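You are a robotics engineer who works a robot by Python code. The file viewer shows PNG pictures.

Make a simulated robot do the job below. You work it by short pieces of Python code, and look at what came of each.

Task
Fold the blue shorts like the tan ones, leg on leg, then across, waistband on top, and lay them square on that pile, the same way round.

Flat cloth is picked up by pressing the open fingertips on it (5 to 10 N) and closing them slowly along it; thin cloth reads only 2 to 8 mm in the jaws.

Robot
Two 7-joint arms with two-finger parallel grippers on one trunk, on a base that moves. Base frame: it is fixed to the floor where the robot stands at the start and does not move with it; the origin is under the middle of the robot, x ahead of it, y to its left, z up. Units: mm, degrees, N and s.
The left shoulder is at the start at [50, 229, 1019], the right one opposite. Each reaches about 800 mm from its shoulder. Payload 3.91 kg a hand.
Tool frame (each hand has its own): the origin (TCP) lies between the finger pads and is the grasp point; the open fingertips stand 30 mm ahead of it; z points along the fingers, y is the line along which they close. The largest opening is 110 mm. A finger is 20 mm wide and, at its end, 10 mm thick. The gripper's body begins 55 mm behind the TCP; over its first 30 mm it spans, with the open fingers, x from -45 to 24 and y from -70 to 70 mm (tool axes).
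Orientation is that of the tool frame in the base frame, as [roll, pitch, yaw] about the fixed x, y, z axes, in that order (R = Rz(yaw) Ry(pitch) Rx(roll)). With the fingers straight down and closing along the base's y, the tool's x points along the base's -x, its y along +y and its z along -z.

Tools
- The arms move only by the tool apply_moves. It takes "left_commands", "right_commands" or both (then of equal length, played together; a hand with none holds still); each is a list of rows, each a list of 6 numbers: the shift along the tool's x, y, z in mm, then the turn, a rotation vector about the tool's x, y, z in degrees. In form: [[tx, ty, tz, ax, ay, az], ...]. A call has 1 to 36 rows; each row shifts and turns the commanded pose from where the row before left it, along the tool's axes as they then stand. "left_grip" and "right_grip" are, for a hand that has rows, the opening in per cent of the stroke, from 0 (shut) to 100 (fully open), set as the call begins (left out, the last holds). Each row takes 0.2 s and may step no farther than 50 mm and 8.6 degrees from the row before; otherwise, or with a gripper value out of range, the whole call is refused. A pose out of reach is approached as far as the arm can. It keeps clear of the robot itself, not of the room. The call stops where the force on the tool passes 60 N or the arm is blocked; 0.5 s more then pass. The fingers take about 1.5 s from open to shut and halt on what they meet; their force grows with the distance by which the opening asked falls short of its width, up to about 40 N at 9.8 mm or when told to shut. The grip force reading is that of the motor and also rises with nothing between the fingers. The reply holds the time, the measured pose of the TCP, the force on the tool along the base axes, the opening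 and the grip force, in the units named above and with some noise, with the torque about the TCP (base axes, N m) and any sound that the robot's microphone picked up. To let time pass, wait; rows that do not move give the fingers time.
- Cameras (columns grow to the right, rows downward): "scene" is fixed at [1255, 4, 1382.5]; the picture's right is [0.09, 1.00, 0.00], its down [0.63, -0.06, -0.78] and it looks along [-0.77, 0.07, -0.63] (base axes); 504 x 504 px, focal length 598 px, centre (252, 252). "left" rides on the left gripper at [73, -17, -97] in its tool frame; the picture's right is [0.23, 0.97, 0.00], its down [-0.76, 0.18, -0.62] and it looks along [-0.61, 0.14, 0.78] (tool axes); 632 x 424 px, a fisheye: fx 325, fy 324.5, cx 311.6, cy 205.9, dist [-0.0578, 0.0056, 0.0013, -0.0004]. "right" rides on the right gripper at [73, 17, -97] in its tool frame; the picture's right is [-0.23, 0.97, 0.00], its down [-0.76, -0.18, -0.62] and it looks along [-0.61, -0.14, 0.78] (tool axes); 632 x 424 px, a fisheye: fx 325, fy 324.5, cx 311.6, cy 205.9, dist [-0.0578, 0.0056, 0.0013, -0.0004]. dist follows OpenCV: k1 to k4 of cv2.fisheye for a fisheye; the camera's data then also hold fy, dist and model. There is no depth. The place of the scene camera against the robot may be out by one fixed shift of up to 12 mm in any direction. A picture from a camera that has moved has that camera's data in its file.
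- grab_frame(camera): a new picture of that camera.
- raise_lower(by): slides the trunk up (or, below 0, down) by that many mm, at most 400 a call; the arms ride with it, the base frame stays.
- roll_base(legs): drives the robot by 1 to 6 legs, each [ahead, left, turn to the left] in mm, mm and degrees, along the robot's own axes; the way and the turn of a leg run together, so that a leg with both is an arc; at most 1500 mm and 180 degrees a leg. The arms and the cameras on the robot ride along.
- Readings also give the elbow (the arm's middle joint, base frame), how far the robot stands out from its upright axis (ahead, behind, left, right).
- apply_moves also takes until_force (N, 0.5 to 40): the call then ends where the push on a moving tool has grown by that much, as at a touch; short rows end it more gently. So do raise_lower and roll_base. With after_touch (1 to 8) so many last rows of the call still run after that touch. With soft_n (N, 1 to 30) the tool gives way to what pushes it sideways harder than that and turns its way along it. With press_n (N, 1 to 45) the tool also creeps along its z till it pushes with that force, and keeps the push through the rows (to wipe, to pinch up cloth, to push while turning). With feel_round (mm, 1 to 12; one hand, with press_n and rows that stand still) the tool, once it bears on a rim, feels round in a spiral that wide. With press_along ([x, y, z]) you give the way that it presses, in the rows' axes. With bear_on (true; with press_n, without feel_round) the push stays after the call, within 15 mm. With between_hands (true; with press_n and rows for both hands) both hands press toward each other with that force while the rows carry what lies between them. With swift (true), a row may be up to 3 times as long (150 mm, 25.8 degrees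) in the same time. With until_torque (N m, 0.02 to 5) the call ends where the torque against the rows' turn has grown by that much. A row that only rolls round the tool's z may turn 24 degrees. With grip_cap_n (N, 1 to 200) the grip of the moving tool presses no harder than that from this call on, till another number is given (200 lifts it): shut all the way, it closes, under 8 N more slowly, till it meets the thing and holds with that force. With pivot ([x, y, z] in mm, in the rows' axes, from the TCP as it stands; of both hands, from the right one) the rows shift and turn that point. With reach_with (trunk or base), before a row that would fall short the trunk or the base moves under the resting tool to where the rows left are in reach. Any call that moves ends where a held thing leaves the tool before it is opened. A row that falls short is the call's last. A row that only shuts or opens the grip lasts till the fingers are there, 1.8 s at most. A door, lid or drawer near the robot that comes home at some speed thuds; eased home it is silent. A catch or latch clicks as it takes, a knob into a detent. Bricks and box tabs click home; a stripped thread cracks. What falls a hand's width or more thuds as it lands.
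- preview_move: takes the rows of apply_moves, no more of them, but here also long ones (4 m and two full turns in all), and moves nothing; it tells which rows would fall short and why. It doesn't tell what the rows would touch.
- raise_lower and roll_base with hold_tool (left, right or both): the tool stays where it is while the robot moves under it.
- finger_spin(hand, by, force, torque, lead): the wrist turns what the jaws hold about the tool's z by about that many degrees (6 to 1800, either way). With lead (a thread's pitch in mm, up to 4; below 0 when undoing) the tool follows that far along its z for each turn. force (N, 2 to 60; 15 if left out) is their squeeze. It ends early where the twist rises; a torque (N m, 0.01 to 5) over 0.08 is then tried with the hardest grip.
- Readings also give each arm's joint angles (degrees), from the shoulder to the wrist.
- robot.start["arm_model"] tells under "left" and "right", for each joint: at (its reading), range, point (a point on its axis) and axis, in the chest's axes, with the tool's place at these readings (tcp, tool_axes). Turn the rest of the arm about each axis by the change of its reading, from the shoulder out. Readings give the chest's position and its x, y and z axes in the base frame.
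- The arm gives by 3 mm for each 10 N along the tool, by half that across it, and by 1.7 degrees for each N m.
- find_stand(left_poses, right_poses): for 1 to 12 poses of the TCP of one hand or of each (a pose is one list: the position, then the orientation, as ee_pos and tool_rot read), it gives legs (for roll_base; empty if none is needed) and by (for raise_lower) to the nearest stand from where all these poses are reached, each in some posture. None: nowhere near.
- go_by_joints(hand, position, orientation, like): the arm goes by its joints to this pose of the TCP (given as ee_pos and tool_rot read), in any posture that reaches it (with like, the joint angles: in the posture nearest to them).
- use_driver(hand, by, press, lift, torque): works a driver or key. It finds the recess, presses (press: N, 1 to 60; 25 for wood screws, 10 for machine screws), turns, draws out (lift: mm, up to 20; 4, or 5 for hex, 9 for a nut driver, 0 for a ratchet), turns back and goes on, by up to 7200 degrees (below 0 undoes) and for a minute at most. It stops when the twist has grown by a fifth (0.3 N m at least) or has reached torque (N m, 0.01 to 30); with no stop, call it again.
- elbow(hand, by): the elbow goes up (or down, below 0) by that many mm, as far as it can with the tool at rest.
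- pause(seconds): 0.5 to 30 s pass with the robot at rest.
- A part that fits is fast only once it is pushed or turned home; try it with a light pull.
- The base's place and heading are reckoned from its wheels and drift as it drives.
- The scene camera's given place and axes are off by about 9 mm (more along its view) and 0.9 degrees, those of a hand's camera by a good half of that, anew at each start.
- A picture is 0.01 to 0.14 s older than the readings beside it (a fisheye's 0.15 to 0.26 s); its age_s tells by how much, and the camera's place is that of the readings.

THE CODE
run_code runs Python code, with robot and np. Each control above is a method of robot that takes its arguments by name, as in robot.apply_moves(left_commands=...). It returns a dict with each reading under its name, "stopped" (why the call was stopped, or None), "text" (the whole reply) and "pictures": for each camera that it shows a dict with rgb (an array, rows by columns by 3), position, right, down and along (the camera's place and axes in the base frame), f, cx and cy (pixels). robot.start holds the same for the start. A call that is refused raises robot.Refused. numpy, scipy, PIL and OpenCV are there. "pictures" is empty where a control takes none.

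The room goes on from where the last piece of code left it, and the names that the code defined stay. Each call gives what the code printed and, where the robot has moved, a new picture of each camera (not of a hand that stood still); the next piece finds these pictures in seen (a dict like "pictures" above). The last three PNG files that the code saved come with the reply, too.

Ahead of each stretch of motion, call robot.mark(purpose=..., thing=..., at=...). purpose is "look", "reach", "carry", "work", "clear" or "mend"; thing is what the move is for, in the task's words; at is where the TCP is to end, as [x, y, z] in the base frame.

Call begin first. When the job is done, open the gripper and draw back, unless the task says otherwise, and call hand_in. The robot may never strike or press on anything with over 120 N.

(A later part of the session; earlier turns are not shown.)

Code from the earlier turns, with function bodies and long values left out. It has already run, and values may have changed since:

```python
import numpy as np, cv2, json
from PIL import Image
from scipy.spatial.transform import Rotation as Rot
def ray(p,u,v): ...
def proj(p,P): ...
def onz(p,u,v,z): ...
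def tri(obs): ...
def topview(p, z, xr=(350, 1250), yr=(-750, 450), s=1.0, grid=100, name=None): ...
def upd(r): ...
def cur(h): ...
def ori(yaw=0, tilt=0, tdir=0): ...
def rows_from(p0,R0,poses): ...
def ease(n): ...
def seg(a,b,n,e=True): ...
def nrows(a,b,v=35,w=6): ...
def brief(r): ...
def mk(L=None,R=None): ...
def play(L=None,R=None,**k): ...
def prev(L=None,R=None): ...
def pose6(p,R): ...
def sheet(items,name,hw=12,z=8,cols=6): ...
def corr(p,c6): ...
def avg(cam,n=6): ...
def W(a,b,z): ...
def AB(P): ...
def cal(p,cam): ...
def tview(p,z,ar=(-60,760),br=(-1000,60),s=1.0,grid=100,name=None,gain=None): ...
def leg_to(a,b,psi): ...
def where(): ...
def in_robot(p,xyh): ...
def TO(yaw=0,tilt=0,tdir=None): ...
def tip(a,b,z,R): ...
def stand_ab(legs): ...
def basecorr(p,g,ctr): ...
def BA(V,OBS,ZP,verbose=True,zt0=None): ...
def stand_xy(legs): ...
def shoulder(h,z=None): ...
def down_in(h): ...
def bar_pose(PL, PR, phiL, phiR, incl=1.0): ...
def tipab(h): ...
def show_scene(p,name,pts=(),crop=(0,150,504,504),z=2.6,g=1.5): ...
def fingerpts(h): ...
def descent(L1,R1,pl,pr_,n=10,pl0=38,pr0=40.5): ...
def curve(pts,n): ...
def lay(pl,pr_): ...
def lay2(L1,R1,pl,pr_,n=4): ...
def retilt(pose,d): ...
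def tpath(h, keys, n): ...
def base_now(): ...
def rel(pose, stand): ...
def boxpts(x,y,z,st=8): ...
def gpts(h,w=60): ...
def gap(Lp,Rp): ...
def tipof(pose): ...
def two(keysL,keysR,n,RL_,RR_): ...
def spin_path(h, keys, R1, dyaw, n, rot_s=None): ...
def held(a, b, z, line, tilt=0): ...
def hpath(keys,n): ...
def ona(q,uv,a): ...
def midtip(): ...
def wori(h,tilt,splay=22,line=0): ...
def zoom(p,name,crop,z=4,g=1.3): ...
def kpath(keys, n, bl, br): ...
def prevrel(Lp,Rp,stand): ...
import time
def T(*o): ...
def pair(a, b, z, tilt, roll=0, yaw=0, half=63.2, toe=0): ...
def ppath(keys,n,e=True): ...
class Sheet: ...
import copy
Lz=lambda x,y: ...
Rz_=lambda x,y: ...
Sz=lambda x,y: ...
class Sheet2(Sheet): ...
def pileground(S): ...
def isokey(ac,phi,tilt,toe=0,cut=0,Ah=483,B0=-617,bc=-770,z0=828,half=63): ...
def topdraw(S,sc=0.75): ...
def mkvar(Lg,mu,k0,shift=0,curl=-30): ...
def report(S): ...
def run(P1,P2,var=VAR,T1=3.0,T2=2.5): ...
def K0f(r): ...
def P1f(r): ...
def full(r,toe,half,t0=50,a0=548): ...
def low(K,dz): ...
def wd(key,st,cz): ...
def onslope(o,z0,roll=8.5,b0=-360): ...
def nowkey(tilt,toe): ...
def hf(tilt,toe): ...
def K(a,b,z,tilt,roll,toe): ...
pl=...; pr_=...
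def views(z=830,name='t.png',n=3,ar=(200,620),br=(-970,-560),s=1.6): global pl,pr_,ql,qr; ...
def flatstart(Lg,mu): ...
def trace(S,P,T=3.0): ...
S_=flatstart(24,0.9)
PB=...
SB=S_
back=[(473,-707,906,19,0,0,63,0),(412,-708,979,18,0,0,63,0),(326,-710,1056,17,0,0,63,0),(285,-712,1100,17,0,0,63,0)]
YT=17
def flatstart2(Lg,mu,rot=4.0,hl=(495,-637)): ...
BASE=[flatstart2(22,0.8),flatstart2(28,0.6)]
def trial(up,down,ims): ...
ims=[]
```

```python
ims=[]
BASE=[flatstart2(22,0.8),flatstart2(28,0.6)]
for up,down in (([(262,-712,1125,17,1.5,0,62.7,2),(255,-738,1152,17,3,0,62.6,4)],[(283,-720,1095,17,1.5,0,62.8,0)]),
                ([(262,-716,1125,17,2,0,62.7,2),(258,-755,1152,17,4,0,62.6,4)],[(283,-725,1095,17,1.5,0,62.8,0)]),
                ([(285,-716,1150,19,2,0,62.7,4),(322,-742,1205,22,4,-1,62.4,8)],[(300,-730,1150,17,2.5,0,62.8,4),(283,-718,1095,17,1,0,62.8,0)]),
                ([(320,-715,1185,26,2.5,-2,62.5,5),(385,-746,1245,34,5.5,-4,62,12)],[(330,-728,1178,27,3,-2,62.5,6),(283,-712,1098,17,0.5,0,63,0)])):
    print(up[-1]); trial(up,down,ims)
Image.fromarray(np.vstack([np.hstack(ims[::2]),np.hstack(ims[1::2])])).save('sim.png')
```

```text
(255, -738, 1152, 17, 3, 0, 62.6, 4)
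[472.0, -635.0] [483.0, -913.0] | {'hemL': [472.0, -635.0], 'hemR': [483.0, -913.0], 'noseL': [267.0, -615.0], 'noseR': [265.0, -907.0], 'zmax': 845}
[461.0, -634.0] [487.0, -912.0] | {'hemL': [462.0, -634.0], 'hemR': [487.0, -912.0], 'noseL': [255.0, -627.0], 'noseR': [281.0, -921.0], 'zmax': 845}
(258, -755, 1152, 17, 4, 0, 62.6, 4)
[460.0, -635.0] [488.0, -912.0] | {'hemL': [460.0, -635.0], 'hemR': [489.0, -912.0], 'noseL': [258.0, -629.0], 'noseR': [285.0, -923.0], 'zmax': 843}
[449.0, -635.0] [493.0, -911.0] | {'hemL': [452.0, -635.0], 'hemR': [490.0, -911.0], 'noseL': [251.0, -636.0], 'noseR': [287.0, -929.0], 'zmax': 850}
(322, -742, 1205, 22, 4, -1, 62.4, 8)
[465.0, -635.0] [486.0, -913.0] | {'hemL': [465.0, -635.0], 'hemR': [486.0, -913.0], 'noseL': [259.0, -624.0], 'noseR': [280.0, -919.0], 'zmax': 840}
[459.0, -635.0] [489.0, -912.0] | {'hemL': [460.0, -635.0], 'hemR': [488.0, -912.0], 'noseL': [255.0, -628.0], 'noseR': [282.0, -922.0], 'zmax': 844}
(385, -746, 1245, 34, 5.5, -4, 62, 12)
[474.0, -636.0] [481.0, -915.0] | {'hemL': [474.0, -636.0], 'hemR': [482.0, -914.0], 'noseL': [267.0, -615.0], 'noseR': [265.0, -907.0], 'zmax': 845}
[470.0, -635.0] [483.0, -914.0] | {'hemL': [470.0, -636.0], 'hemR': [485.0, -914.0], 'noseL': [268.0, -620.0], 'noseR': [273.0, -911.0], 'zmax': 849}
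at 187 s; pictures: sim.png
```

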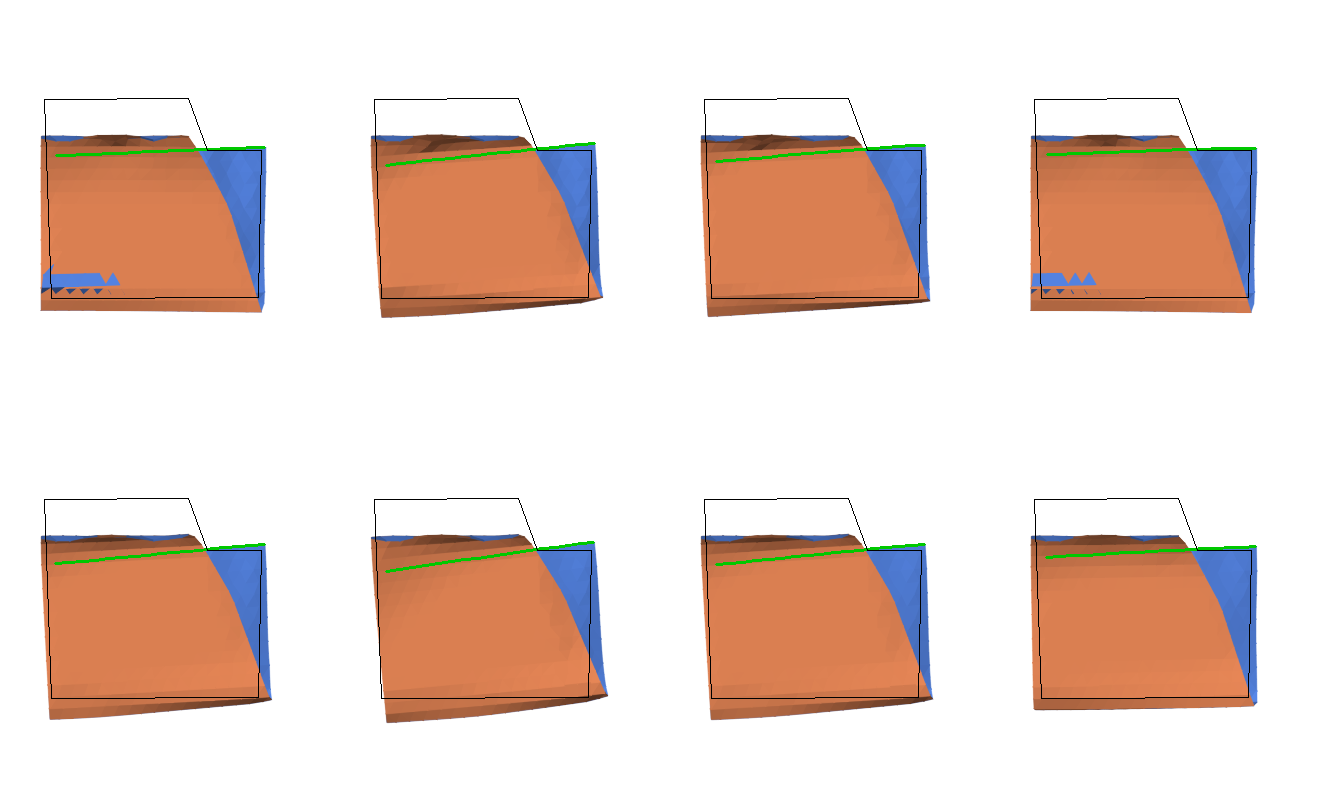

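```python
robot.mark(purpose='mend',thing='blue shorts',at=W(250,-730,1178).tolist())
kn=nowkey(20,0)
back=[(470,-707,908,19,0,0,62.7,0),(408,-708,982,18,0,0,62.7,0),(324,-710,1058,17,.5,0,62.7,0),(278,-715,1104,17,1.5,0,62.7,1),(257,-729,1151,17,2.8,0,62.5,3)]
Lp,Rp=ppath([kn]+back,18)
pr=prev(Lp,Rp); print(min(gap(Lp,Rp)))
if 'every row' in pr['text']:
    r=play(Lp,Rp); where(); views(826)
```

```text
every row is in reach
35
t 191.3 stopped None
  left [890.2, -317.1, 1181.1] [-162.4, -18.4, -87.8] F [0.0, -0.2, -0.8] w 4.3 g 35.5 elb [697.1, -6.1, 1268.1]
  right [918.9, -461.8, 1173.1] [161.4, -23.6, 111.1] F [0.3, -0.2, -1.4] w 5.9 g 38.8 elb [792.1, -770.0, 1156.1]
base a,b,psi [-170.5 -620.4] -1.7 chest z 1084.1 stands out [470.0, 300.0, 370.0, 520.0]
  left tip [ 257.7 -668.2 1154. ] joints [127.9, 20.1, -87.7, 89.8, -63.3, 80.8, -19.6]
  right tip [ 257.4 -792.5 1147. ] joints [107.1, 49.3, -63.0, 100.6, -67.7, 96.2, -36.5]
at 191 s; pictures: scene, right, left, t.png
```

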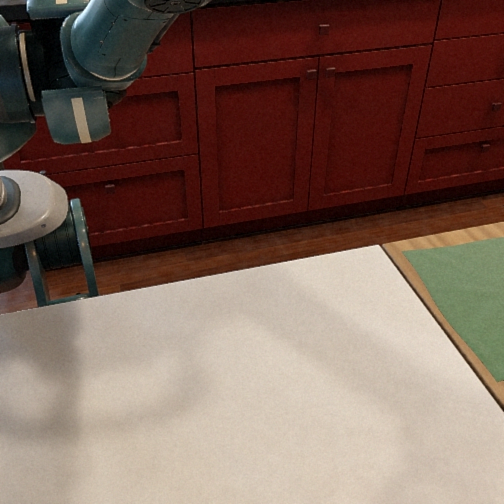

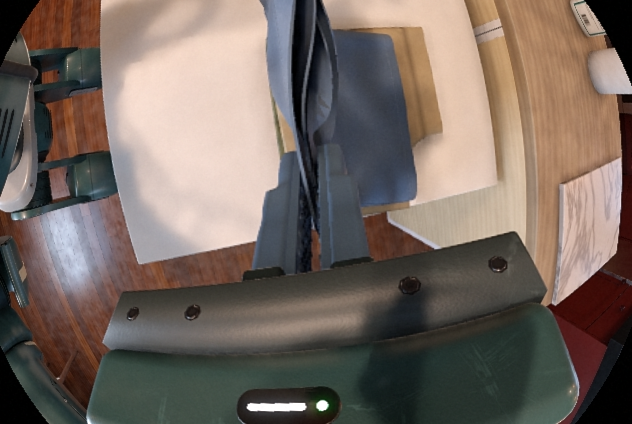

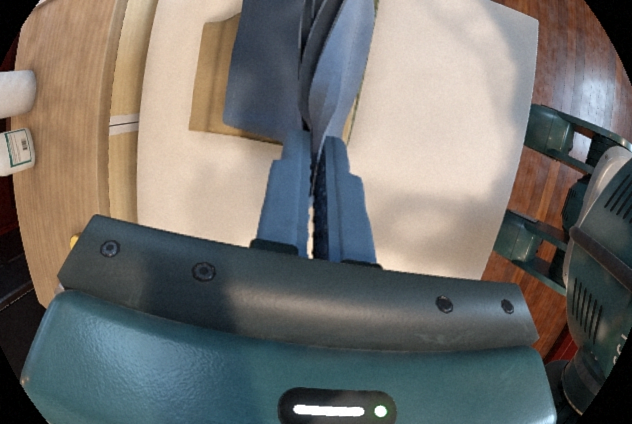

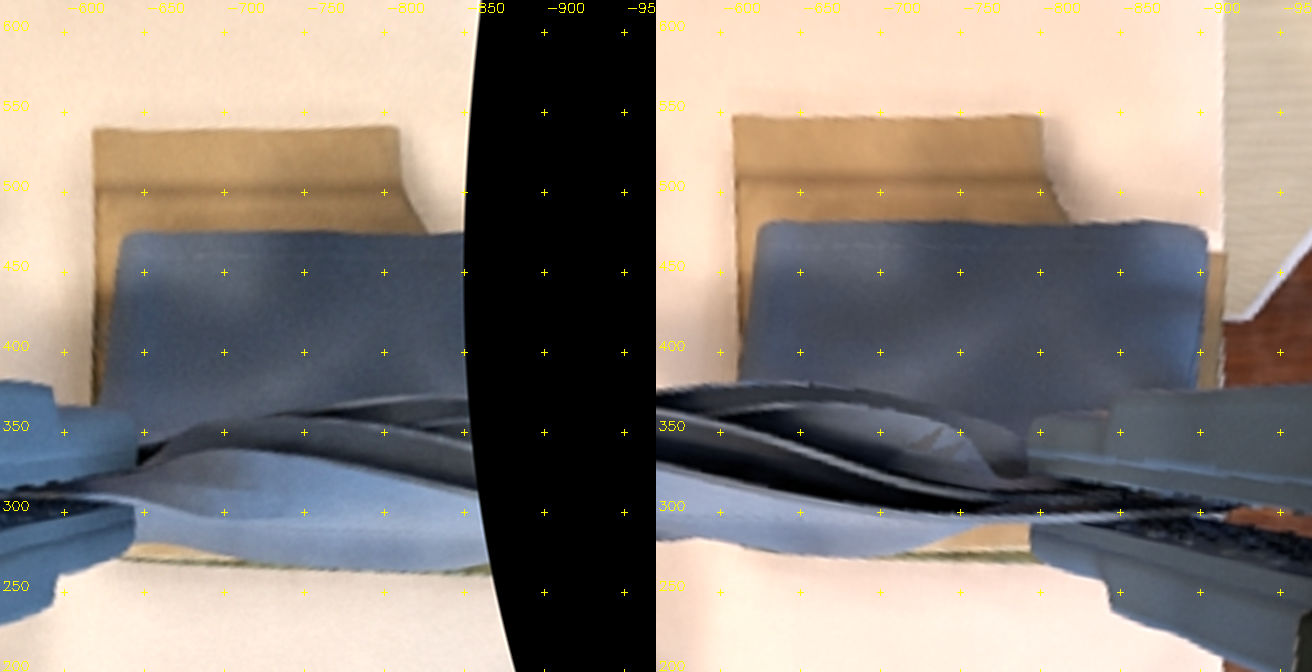

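```python
robot.mark(purpose='work',thing='blue shorts',at=W(498,-707,888).tolist())
kn=nowkey(17,3)
P2=[(284,-728,1092,17,1.5,0,62.7,1),(328,-724,1055,17,0.4,0,62.7,0),(416,-715,980,18,0,0,62.7,0),(479,-709,907,20,0,0,62.7,0),(506,-707,866,21,0,0,62.7,0)]
Lp,Rp=ppath([kn]+P2,18)
pr=prev(Lp,Rp); print(min(gap(Lp,Rp)))
if 'every row' in pr['text']:
    r=play(Lp,Rp); where(); views(836)
```

```text
every row is in reach
35
t 195.5 stopped None
  left [1127.7, -244.1, 892.7] [-157.4, -20.2, -86.9] F [-0.1, -0.4, -0.3] w 4.3 g 35.2 elb [781.9, -57.1, 1084.9]
  right [1154.9, -388.3, 892.7] [157.1, -20.6, 109.8] F [0.1, 0.1, 0.1] w 5.9 g 38.7 elb [857.0, -638.9, 1042.9]
base a,b,psi [-170.5 -620.4] -1.7 chest z 1084.6 stands out [710.0, 300.0, 320.0, 400.0]
  left tip [ 507.4 -643.9  866.7] joints [90.7, 8.0, -98.6, 47.3, -79.3, 54.5, -54.9]
  right tip [ 505.9 -768.2  866.8] joints [80.7, 23.3, -75.3, 53.1, -91.5, 65.5, -70.1]
at 196 s; pictures: scene, right, left, t.png
```

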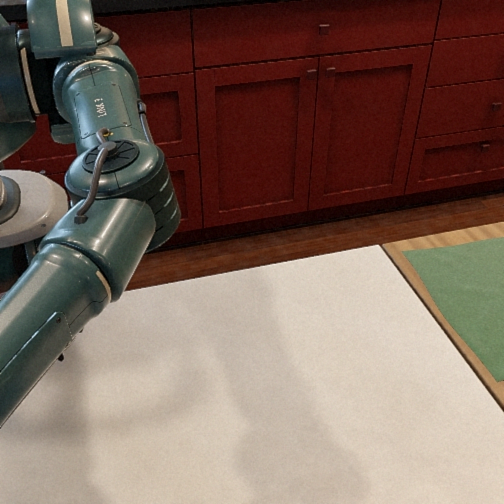

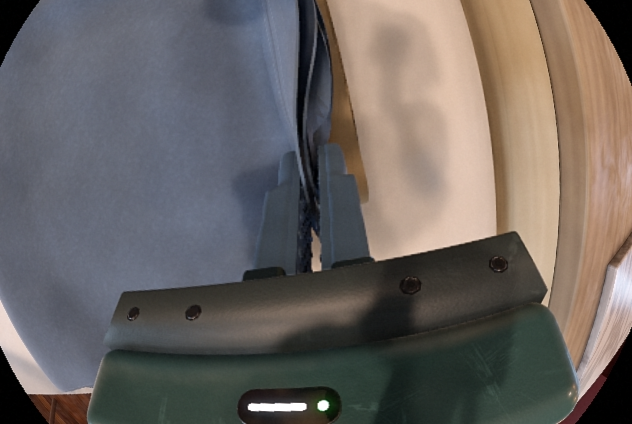

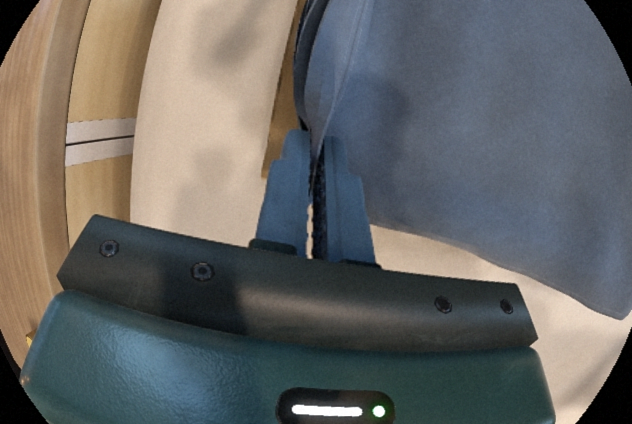

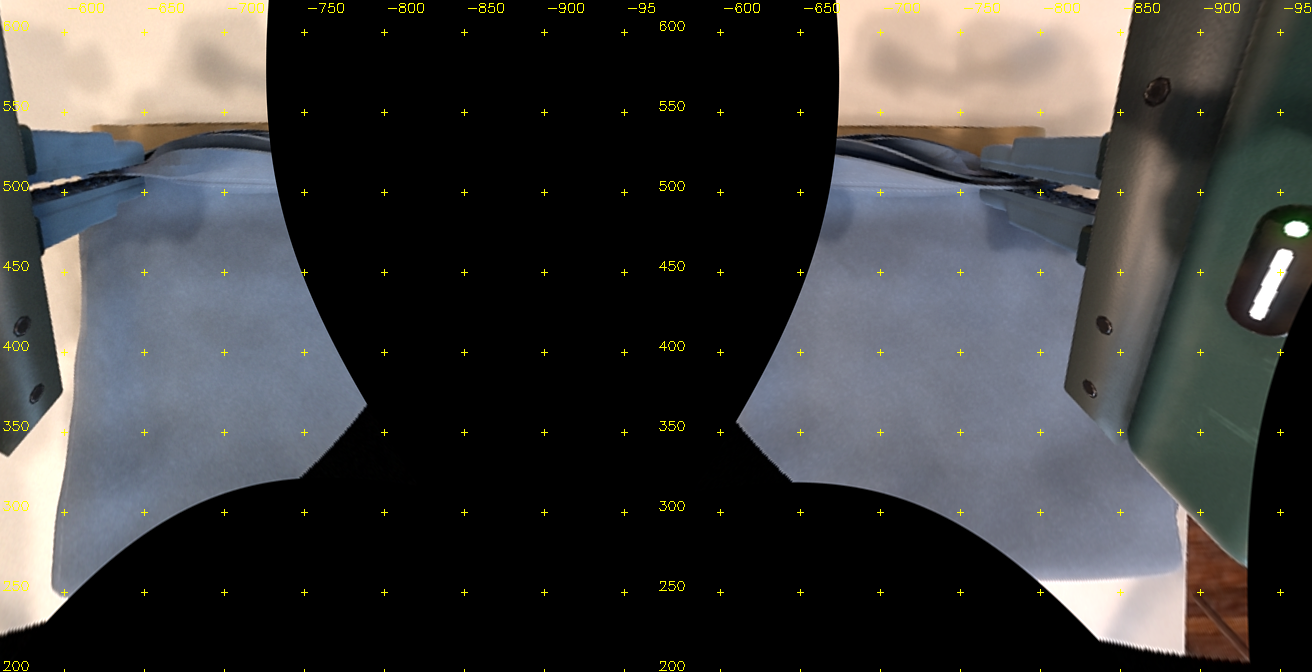

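```python
UP1=[(476,-709,909,20,0,0,62.7,0),(412,-713,983,18,0,0,62.7,0),(326,-718,1058,17,0.5,0,62.7,0),(277,-720,1108,17,1.5,0,62.7,2)]
UP2=[K(305,-728,1180,28,3.5,11),K(382,-745,1255,42,6,21),K(428,-760,1302,52,8,26),K(470,-770,1336,60,8.5,27),K(533,-775,1340,66,8.5,27)]
DN=[K(524,-772,1297,63,8.5,27),K(474,-759,1268,52,7.2,24),K(405,-744,1254,39,5.5,19),K(328,-724,1177,27,3,10),K(280,-709,1098,16,0,0)]
YT=28
ims=[]
for Lg,mu in((20,.8),(27,.8)):
    S=flatstart2(Lg,mu,rot=2.0,hl=(470,-632)); S.cl=[np.where((abs(S.U[:,0]*1000-x)<13)&(S.U[:,1]*1000<32))[0] for x in (29,156)]
    S.go([UP1[-1]]+UP2,4.2,damp=2,rest=1.5); print(S.hem(3)); ims.append(topdraw(S)[:400])
    S.go(DN,4.4,damp=2,rest=.2); h=report(S); S.go([(326,-708,1054,17,0,0,62.7,0),(414,-707,979,18,0,0,62.7,0),(477,-707,906,20,0,0,62.7,0),(512,-707,845,21,0,0,62.7,0)],2.8,damp=2,rest=.1); print(report(S)); ims.append(topdraw(S)[:400])
Image.fromarray(np.hstack(ims)).save('sim.png')
```

```text
[[551, -646, 892], [538, -696, 884], [524, -746, 876], [512, -797, 869], [513, -849, 861], [526, -899, 853], [532, -916, 851]]
{'hemL': [454.0, -631.0], 'hemR': [480.0, -909.0], 'noseL': [261.0, -621.0], 'noseR': [272.0, -917.0], 'zmax': 845}
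[[555, -646, 892], [539, -696, 884], [526, -746, 876], [519, -798, 869], [519, -850, 861], [525, -901, 853], [528, -919, 851]]
{'hemL': [473.0, -633.0], 'hemR': [492.0, -911.0], 'noseL': [267.0, -621.0], 'noseR': [280.0, -912.0], 'zmax': 850}
at 196 s; pictures: sim.png
```

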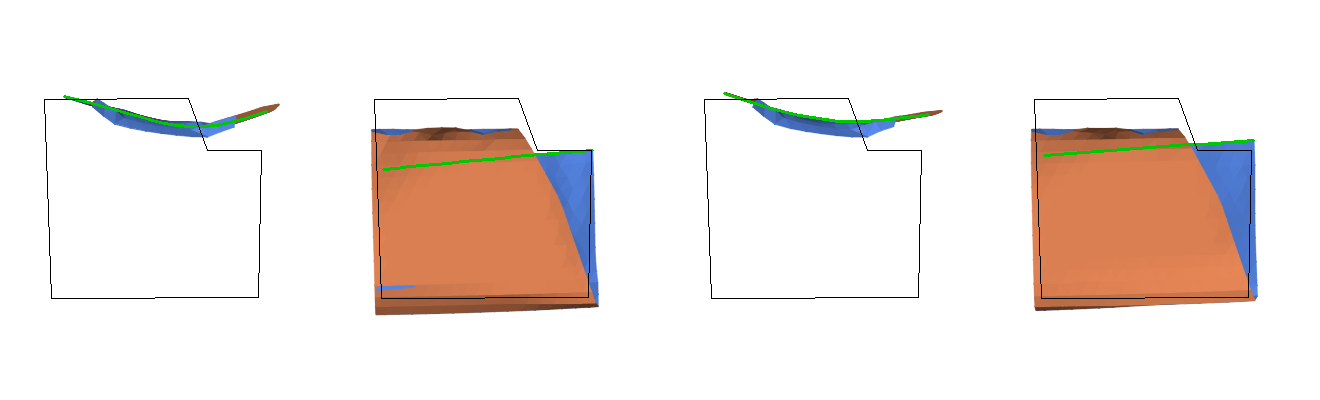

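```python
robot.mark(purpose='mend',thing='blue shorts',at=W(510,-775,1352).tolist())
Lp,Rp=ppath([nowkey(21,0)]+UP1,14)
pr=prev(Lp,Rp); ok='every row' in pr['text']
if ok:
    r=play(Lp,Rp); ok=r['stopped'] is None
if ok:
    r=upd(robot.raise_lower(by=188,hold_tool='both')); brief(r); ok=r['stopped'] is None
if ok:
    Lp,Rp=ppath([nowkey(17,2)]+UP2,20); pr=prev(Lp,Rp); print(min(gap(Lp,Rp)))
    if 'every row' in pr['text']:
        r=play(Lp,Rp); where()
```

```text
every row is in reach
t 198.8 stopped None
  left [905.8, -301.3, 1136.2] [-161.7, -19.5, -87.6] F [0.2, -0.5, -0.8] w 4.3 g 35.2 elb [700.9, 13.9, 1246.9]
  right [937.2, -447.9, 1133.0] [161.6, -22.6, 110.1] F [0.4, 0.3, -1.0] w 5.9 g 38.5 elb [800.1, -765.0, 1139.0]
t 202.1 stopped None
  left [905.7, -301.7, 1135.0] [-161.7, -19.6, -87.5] F [-0.1, -0.8, -0.7] w 4.3 g 35.4 elb [729.9, 28.9, 1363.0]
  right [937.0, -447.6, 1131.9] [161.5, -22.5, 110.1] F [0.4, 0.6, -0.4] w 5.9 g 38.8 elb [774.9, -800.0, 1251.1]
every row is in reach
37
t 207.0 stopped None
  left [1170.6, -302.1, 1363.2] [-118.8, -3.0, -134.0] F [0.4, -1.7, -1.4] w 4.3 g 35.3 elb [779.0, -114.8, 1355.9]
  right [1177.8, -456.4, 1340.6] [106.1, -14.5, 141.5] F [0.3, 0.9, -0.5] w 5.9 g 38.1 elb [830.0, -725.0, 1261.0]
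base a,b,psi [-170.5 -620.4] -1.7 chest z 1271.3 stands out [730.0, 300.0, 300.0, 490.0]
  left tip [ 542.4 -720.1 1348.8] joints [104.8, -2.5, -73.7, 24.0, -68.5, 55.6, -118.7]
  right tip [ 525.5 -830.6 1332.5] joints [85.0, 39.7, -54.8, 65.7, -74.7, 49.4, -105.7]
at 207 s; pictures: scene, right, left
```

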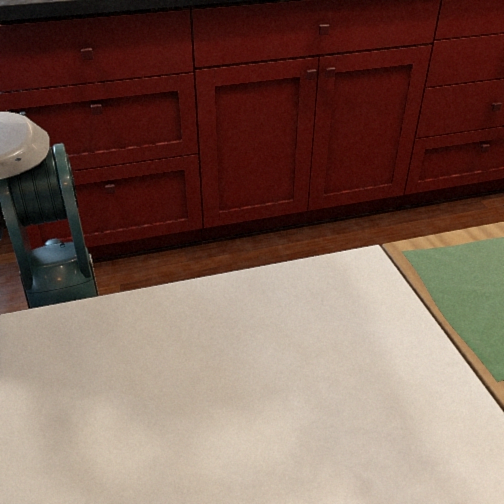

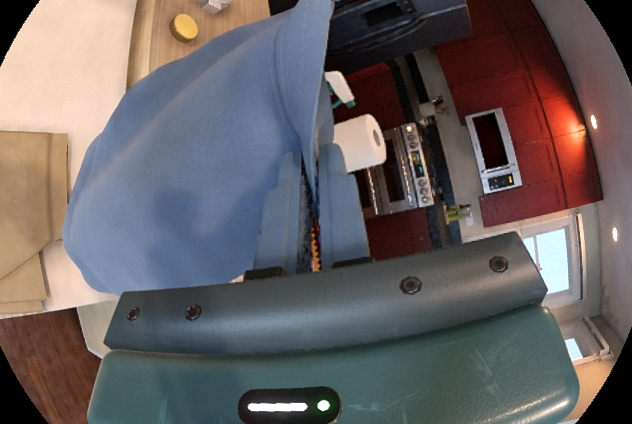

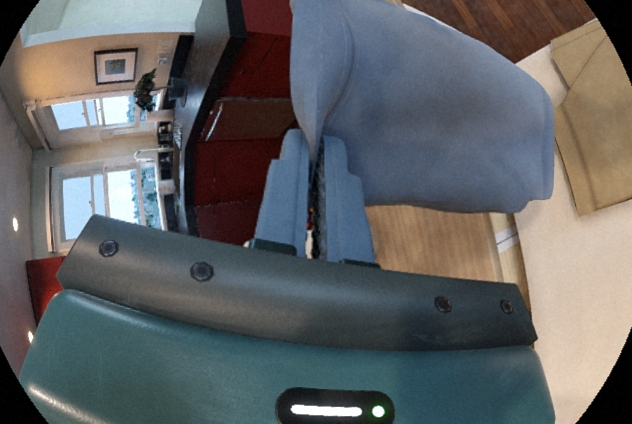

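```python
time.sleep(1.0)
views(822,'t.png',4,(330,700),(-1000,-560),1.5)
zoom(pr_,'r.png',(0,0,400,424),2.2,1.3); zoom(pl,'l.png',(232,0,632,424),2.2,1.3)
```

```text
at 211 s; pictures: t.png, r.png, l.png
```

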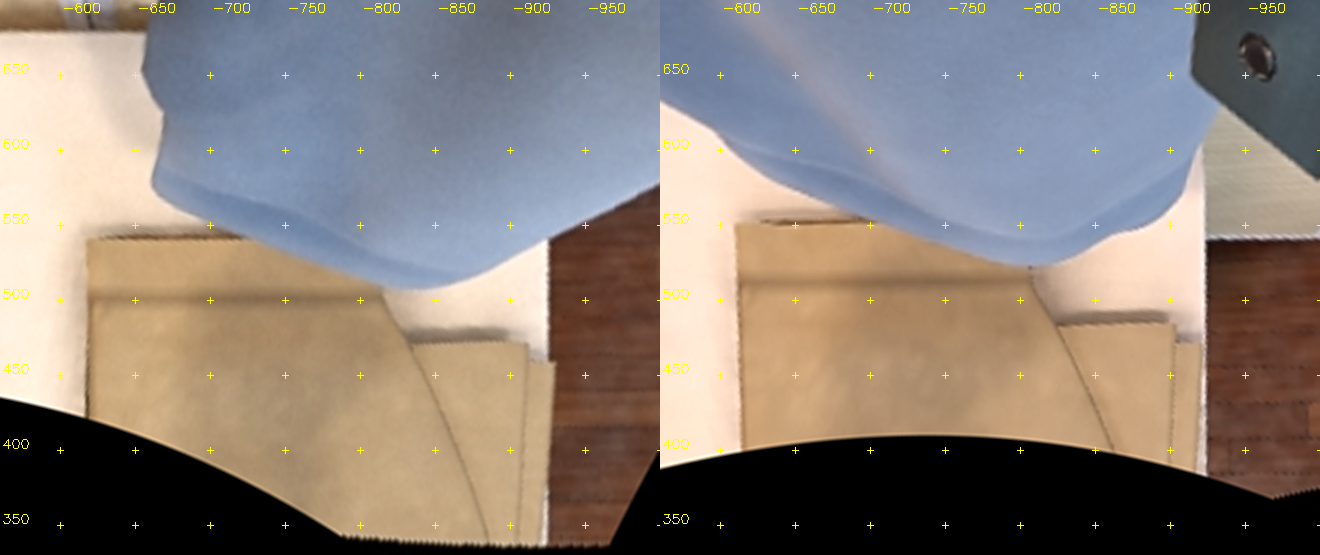

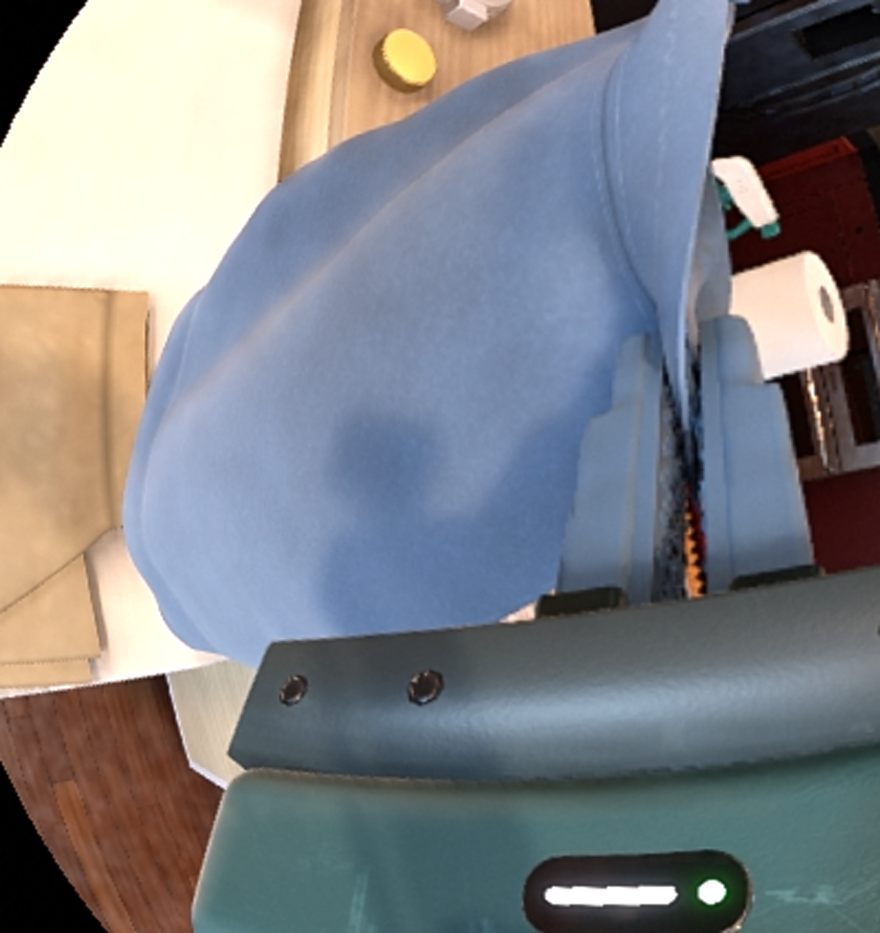

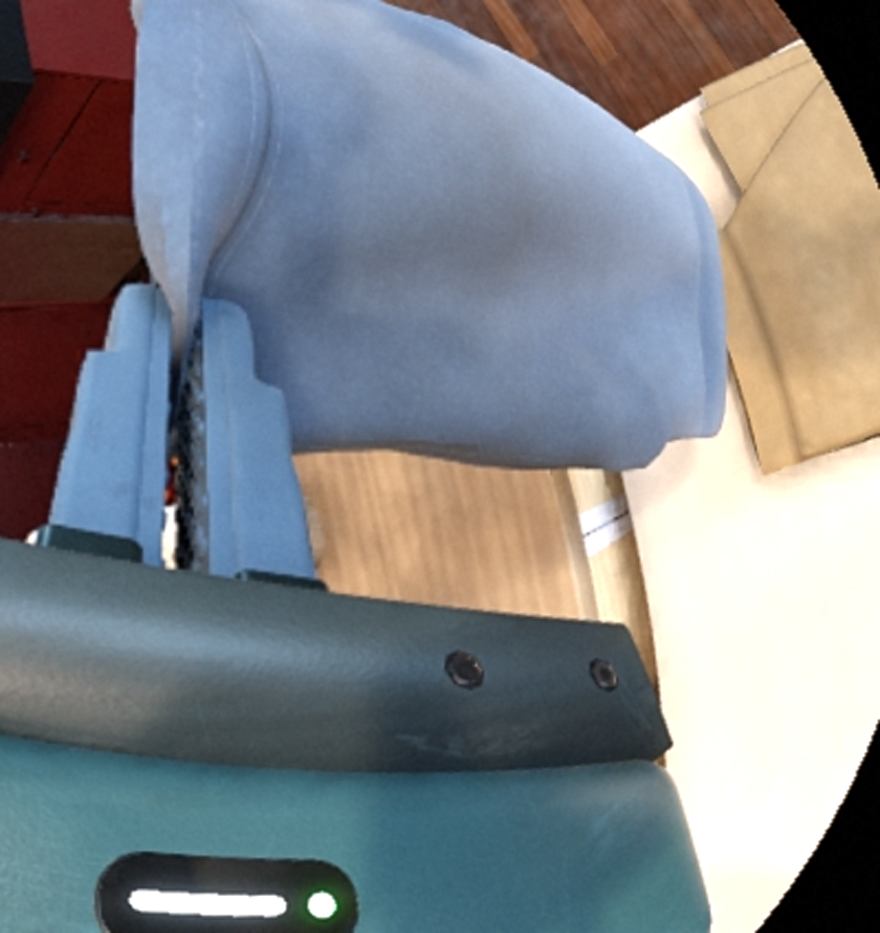

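```python
robot.mark(purpose='carry',thing='blue shorts',at=W(272,-709,1125).tolist())
DN=[K(524,-772,1297,63,8.5,27),K(474,-760,1268,52,7.2,24),K(405,-745,1254,39,5.5,19),K(329,-725,1177,27,3,10),K(280,-710,1098,16,0,0)]
Lp,Rp=ppath([nowkey(66,27)]+DN,22)
pr=prev(Lp,Rp); print(min(gap(Lp,Rp)))
if 'every row' in pr['text']:
    r=play(Lp,Rp); where(); views(828,'t.png',4)
```

```text
every row is in reach
36
t 216.0 stopped None
  left [907.1, -290.6, 1124.8] [-162.8, -21.1, -85.2] F [0.8, -0.8, -1.5] w 4.3 g 35.2 elb [727.0, 40.0, 1353.1]
  right [936.3, -436.1, 1124.1] [162.9, -21.1, 107.6] F [0.4, -0.2, 0.4] w 5.6 g 37.8 elb [786.1, -789.1, 1249.9]
base a,b,psi [-170.5 -620.5] -1.7 chest z 1271.6 stands out [490.0, 300.0, 420.0, 540.0]
  left tip [ 279.6 -646.4 1098.1] joints [107.7, 27.9, -105.8, 110.8, -91.7, 54.1, -6.1]
  right tip [ 279.7 -772.4 1097.3] joints [82.3, 54.5, -76.5, 116.4, -92.5, 71.5, -33.6]
at 216 s; pictures: scene, right, left, t.png
```

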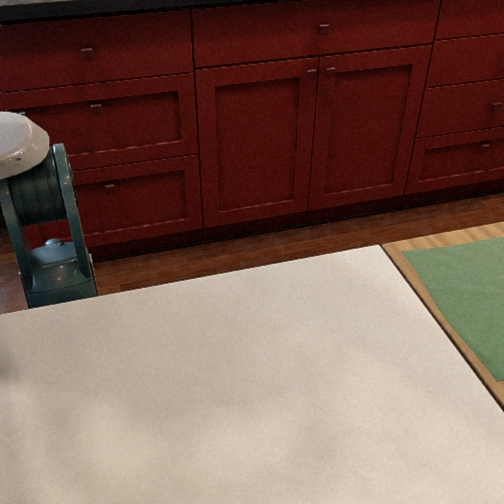

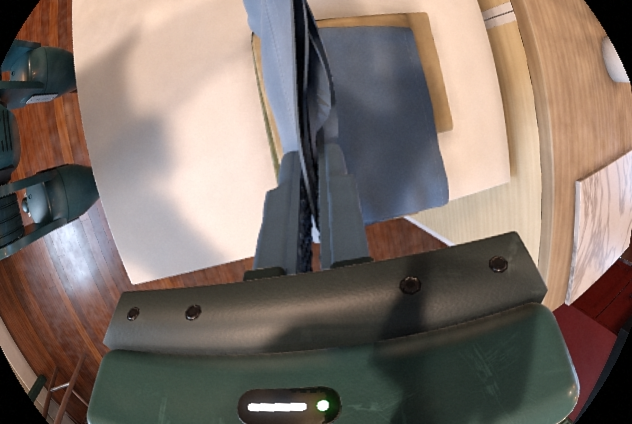

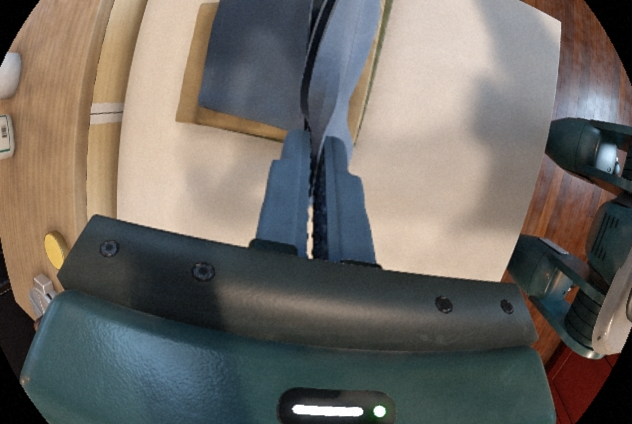

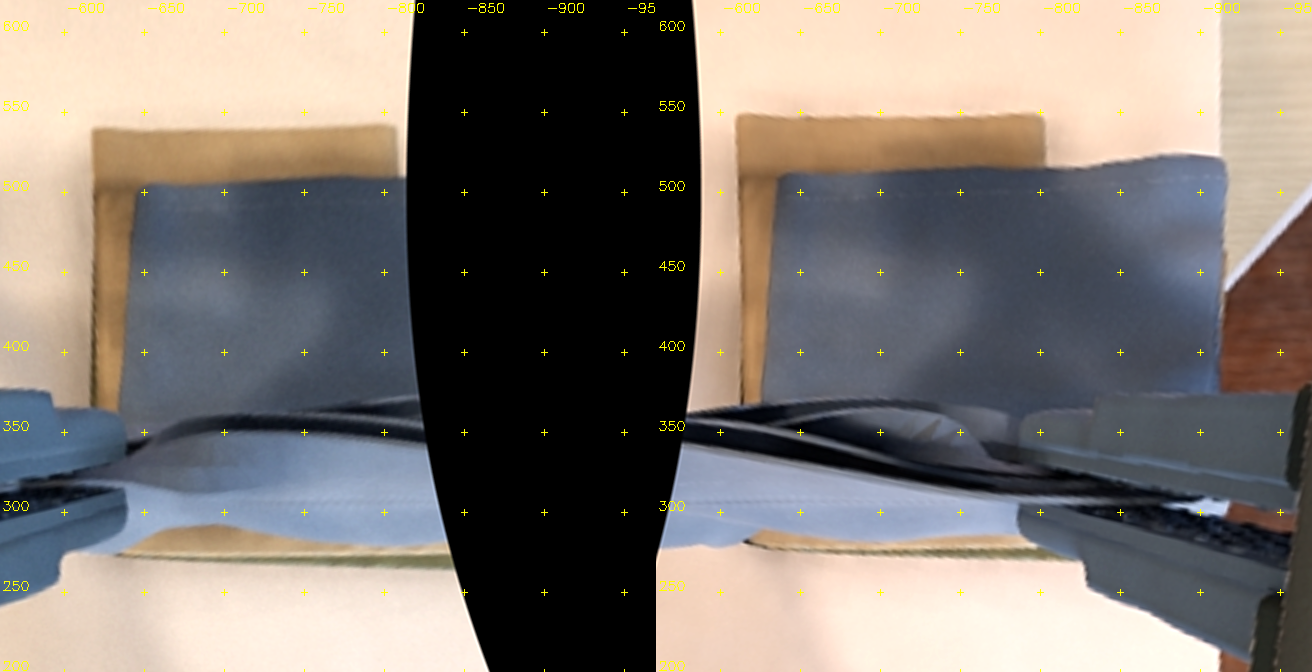

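```python
YT=15
BASE=[flatstart2(22,0.75,rot=-3,hl=(511,-641)),flatstart2(28,0.6,rot=-3,hl=(511,-641))]
print([report(S) for S in BASE])
for top in ((276,-703,1154,17,0,0,62.7,2),(262,-712,1154,17,1,0,62.7,2),(262,-724,1154,17,0.5,0,62.7,2),(262,-724,1154,17,2,0,62.7,2),(262,-735,1154,17,1,0,62.7,2)):
    out=[]
    for S_ in BASE:
        S=copy.deepcopy(S_); S.go([(280,-710,1098,16,0,0,62.7,0)],0.3); S.go([top],1.0,damp=2,rest=.2); S.go([(283,(top[1]-710)/2,1092,17,0,0,62.7,0),(326,-710,1054,17,0,0,62.7,0),(414,-708,979,18,0,0,62.7,0),(477,-707,906,20,0,0,62.7,0),(530,-707,845,21,0,0,62.7,0)],3.0,damp=2); out.append(list(report(S).values()))
    print(top[:5]); print('  ',out[0]); print('  ',out[1])
```

```text
[{'hemL': [519.0, -643.0], 'hemR': [510.0, -921.0], 'noseL': [275.0, -609.0], 'noseR': [278.0, -859.0], 'zmax': 1046}, {'hemL': [521.0, -643.0], 'hemR': [510.0, -922.0], 'noseL': [276.0, -608.0], 'noseR': [280.0, -795.0], 'zmax': 1046}]
(276, -703, 1154, 17, 0)
   [[517.0, -643.0], [503.0, -921.0], [297.0, -604.0], [283.0, -897.0], 839]
   [[512.0, -642.0], [500.0, -920.0], [297.0, -605.0], [286.0, -898.0], 845]
(262, -712, 1154, 17, 1)
   [[498.0, -639.0], [497.0, -917.0], [292.0, -611.0], [289.0, -903.0], 844]
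   [[491.0, -638.0], [492.0, -917.0], [283.0, -612.0], [285.0, -908.0], 845]
(262, -724, 1154, 17, 0.5)
   [[489.0, -640.0], [506.0, -918.0], [281.0, -626.0], [302.0, -920.0], 843]
   [[486.0, -639.0], [503.0, -918.0], [276.0, -626.0], [298.0, -921.0], 844]
(262, -724, 1154, 17, 2)
   [[495.0, -640.0], [503.0, -918.0], [288.0, -618.0], [295.0, -911.0], 844]
   [[490.0, -639.0], [501.0, -917.0], [281.0, -620.0], [295.0, -915.0], 845]
(262, -735, 1154, 17, 1)
   [[481.0, -639.0], [513.0, -916.0], [272.0, -637.0], [309.0, -929.0], 842]
   [[481.0, -640.0], [507.0, -917.0], [272.0, -632.0], [303.0, -926.0], 841]
at 216 s; pictures: none, as the robot has not moved
```

```python
robot.mark(purpose='work',thing='blue shorts',at=W(260,-719,1181).tolist())
r=upd(robot.raise_lower(by=-188,hold_tool='both')); brief(r)
Lp,Rp=ppath([nowkey(16,0),(267,-719,1154,17,0.8,0,62.7,2)],5)
pr=prev(Lp,Rp)
if r['stopped'] is None and 'every row' in pr['text']:
    r=play(Lp,Rp); where(); views(826,'t.png',4)
```

```text
t 219.9 stopped None
  left [907.1, -290.7, 1125.8] [-162.8, -20.9, -85.1] F [0.1, -1.0, -1.6] w 4.3 g 35.8 elb [698.1, 24.9, 1241.0]
  right [936.7, -437.0, 1125.2] [162.9, -21.2, 107.6] F [-0.2, -0.1, 0.6] w 5.6 g 37.5 elb [804.1, -758.0, 1145.0]
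every row is in reach
t 221.5 stopped None
  left [896.9, -302.8, 1181.7] [-162.0, -20.4, -87.2] F [0.1, -0.4, -1.7] w 4.3 g 35.0 elb [694.0, 6.9, 1262.1]
  right [925.6, -447.9, 1178.4] [161.6, -21.7, 110.1] F [0.4, -0.3, -0.3] w 5.6 g 37.5 elb [800.1, -753.9, 1165.9]
base a,b,psi [-170.5 -620.4] -1.7 chest z 1083.6 stands out [480.0, 300.0, 390.0, 510.0]
  left tip [ 267.2 -656.4 1155. ] joints [127.3, 22.8, -87.9, 90.4, -63.4, 79.5, -20.6]
  right tip [ 267.  -781.2 1152. ] joints [108.8, 45.6, -64.4, 98.1, -69.6, 97.3, -35.2]
at 222 s; pictures: scene, right, left, t.png
```

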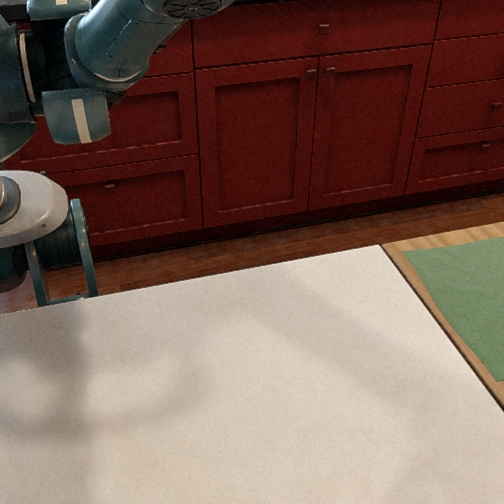

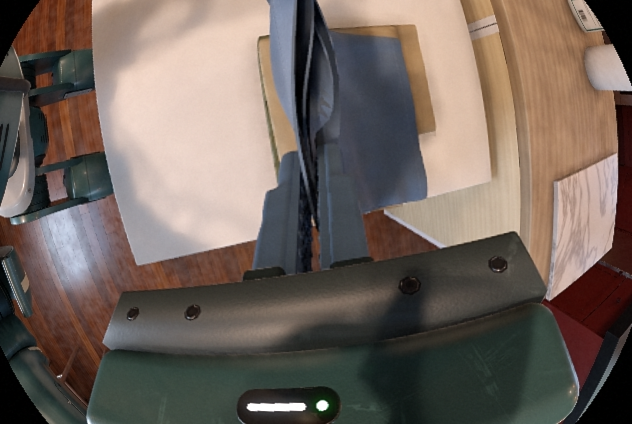

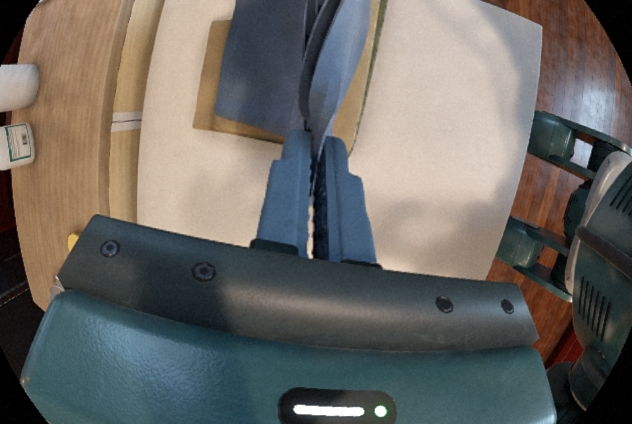

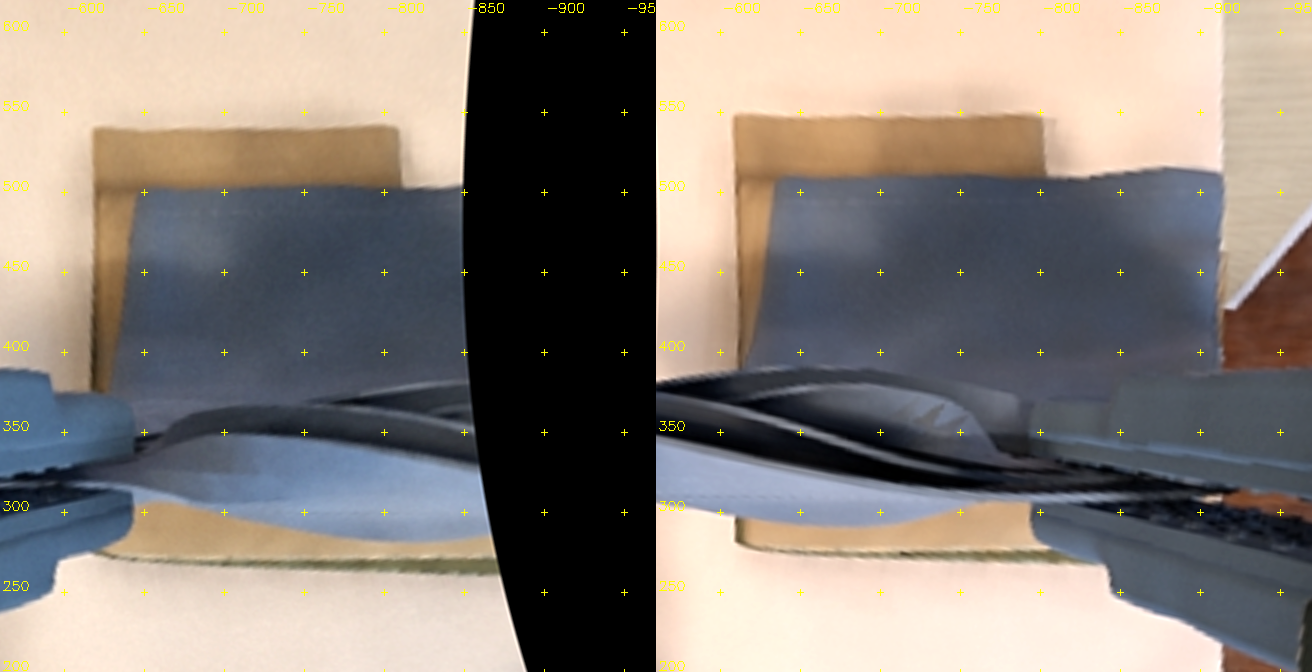

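```python
robot.mark(purpose='work',thing='blue shorts',at=W(500,-708,888).tolist())
k1=(256,-722,1154,17,0.8,0,62.7,2)
La,Ra=ppath([nowkey(17,2),k1],2)
P2=[(286,-720,1094,17,0.5,0,62.7,1),(330,-717,1057,17,0,0,62.7,0),(419,-712,981,18,0,0,62.7,0),(482,-709,907,20,0,0,62.7,0),(509,-708,866,21,0,0,62.7,0)]
Lb,Rb=ppath([k1]+P2,18)
Lp,Rp=La+La[-1:]+Lb,Ra+Ra[-1:]+Rb
pr=prev(Lp,Rp); print(min(gap(Lp,Rp)))
if 'every row' in pr['text']:
    r=play(Lp,Rp); where(); views(836)
```

```text
every row is in reach
35
t 226.7 stopped None
  left [1128.9, -244.9, 891.0] [-157.6, -20.6, -87.1] F [-0.6, -0.9, -0.5] w 4.3 g 35.0 elb [783.0, -60.0, 1082.9]
  right [1158.4, -389.4, 892.0] [157.3, -20.3, 109.5] F [0.0, 0.4, 0.6] w 5.6 g 37.9 elb [858.1, -636.1, 1046.1]
base a,b,psi [-170.5 -620.4] -1.7 chest z 1083.6 stands out [710.0, 300.0, 320.0, 400.0]
  left tip [ 508.2 -645.2  865. ] joints [90.5, 7.5, -98.4, 46.1, -78.5, 54.7, -56.1]
  right tip [ 509.1 -770.2  866. ] joints [81.7, 22.8, -77.0, 51.5, -89.9, 65.1, -70.9]
at 227 s; pictures: scene, right, left, t.png
```

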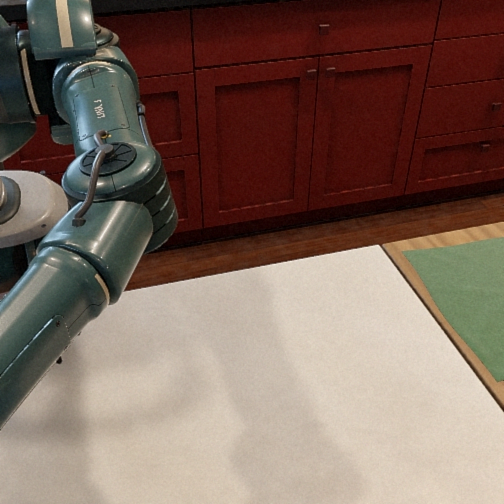

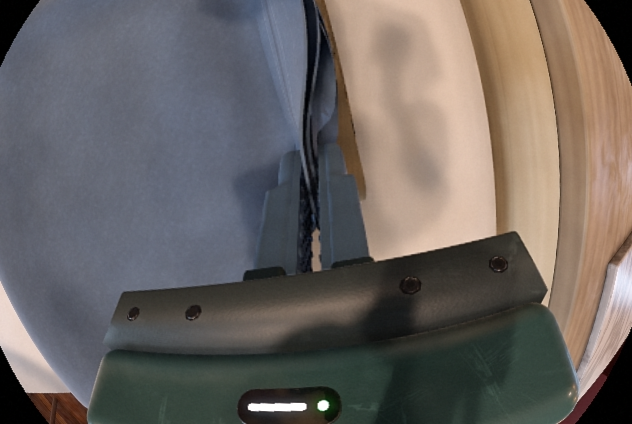

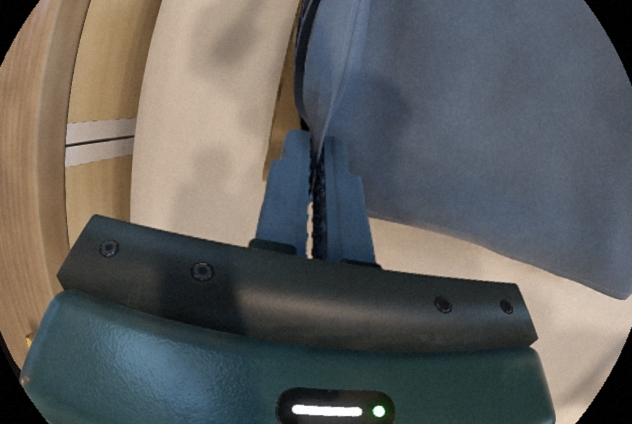

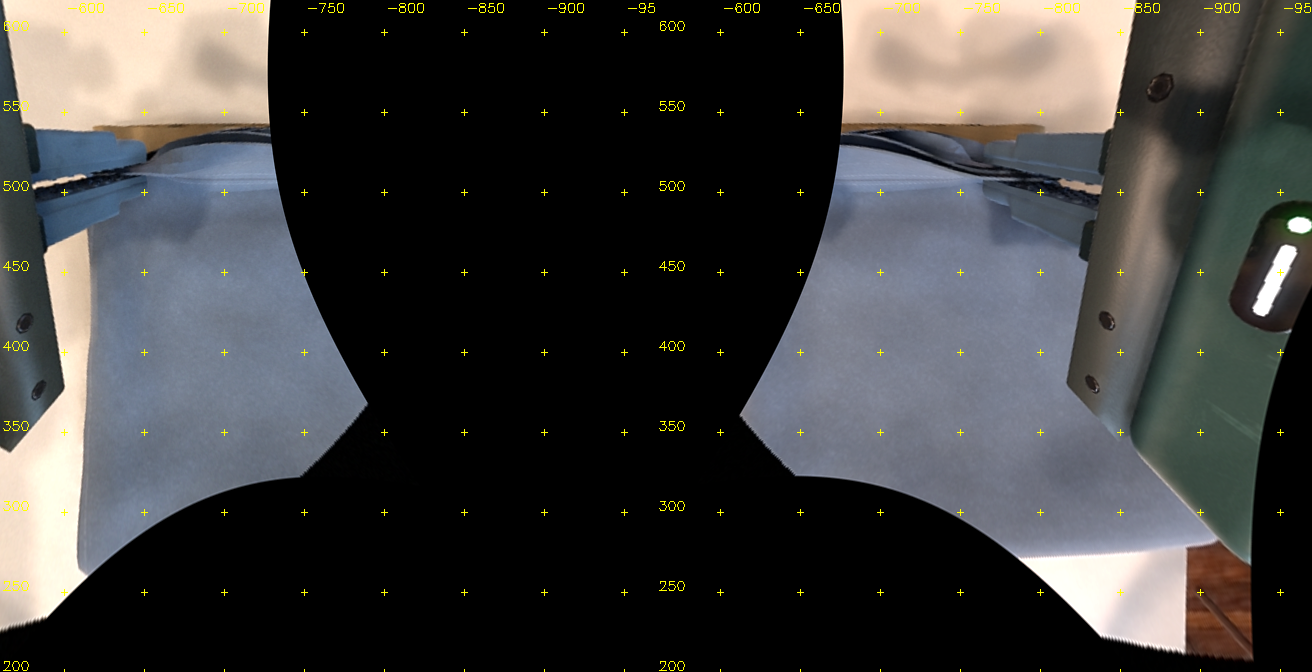

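```python
robot.mark(purpose='work',thing='blue shorts',at=W(507,-708,869).tolist())
Lp,Rp=ppath([nowkey(21,0),(516,-708,843,22,0,-1,62.7,0)],4)
def nearkey(a,z,tilt,w):
    # middle of the tips for the near finger's inner tip edge at (a,z)
    t=np.radians(tilt); return (a+w/2*np.cos(t),-708,z+w/2*np.sin(t),tilt,0,0,62.7,0)
ks=[nearkey(514,842,22,15),nearkey(515,842,22,28),nearkey(520,842,23,30),nearkey(530,841,26,30),nearkey(541,840,30,30),nearkey(552,840,34,30),nearkey(559,846,37,30),nearkey(560,868,37,30),nearkey(548,900,34,30),nearkey(525,930,29,30),nearkey(500,950,24,30),nearkey(488,957,22,30)]
P=[pair(*k) for k in ks]; L2,R2=[p[0] for p in P],[p[1] for p in P]
pr=prev(Lp+L2,Rp+R2); print(min(gap(L2,R2)))
if 'every row' in pr['text']:
    r=play(Lp,Rp,until_force=3); print(tipab('left'),tipab('right'))
    if r['stopped'] is None:
        robot.mark(purpose='clear',thing='blue shorts',at=W(490,-708,988).tolist())
        r=play(L2,R2,left_grip=27,right_grip=27); where(); views(830,'t.png',3)
```

```text
every row is in reach
35
t 228.0 stopped stopped in row 3 (right hand): the force on the tool changed by as much as was asked; the commanded pose now lies on the row's line, as far along as the tool got
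  left [1133.1, -244.7, 881.3] [-156.7, -20.5, -87.2] F [0.1, -1.1, 0.1] w 4.3 g 35.4 elb [783.1, -62.8, 1077.0]
  right [1161.8, -389.6, 882.0] [157.3, -20.4, 109.5] F [0.4, 0.3, 1.1] w 5.9 g 37.3 elb [858.0, -631.2, 1040.8]
[ 512.83006106 -645.76363345  855.49150452] [ 512.35421347 -770.98123995  856.05964992]
at 228 s; pictures: scene, right, left
```

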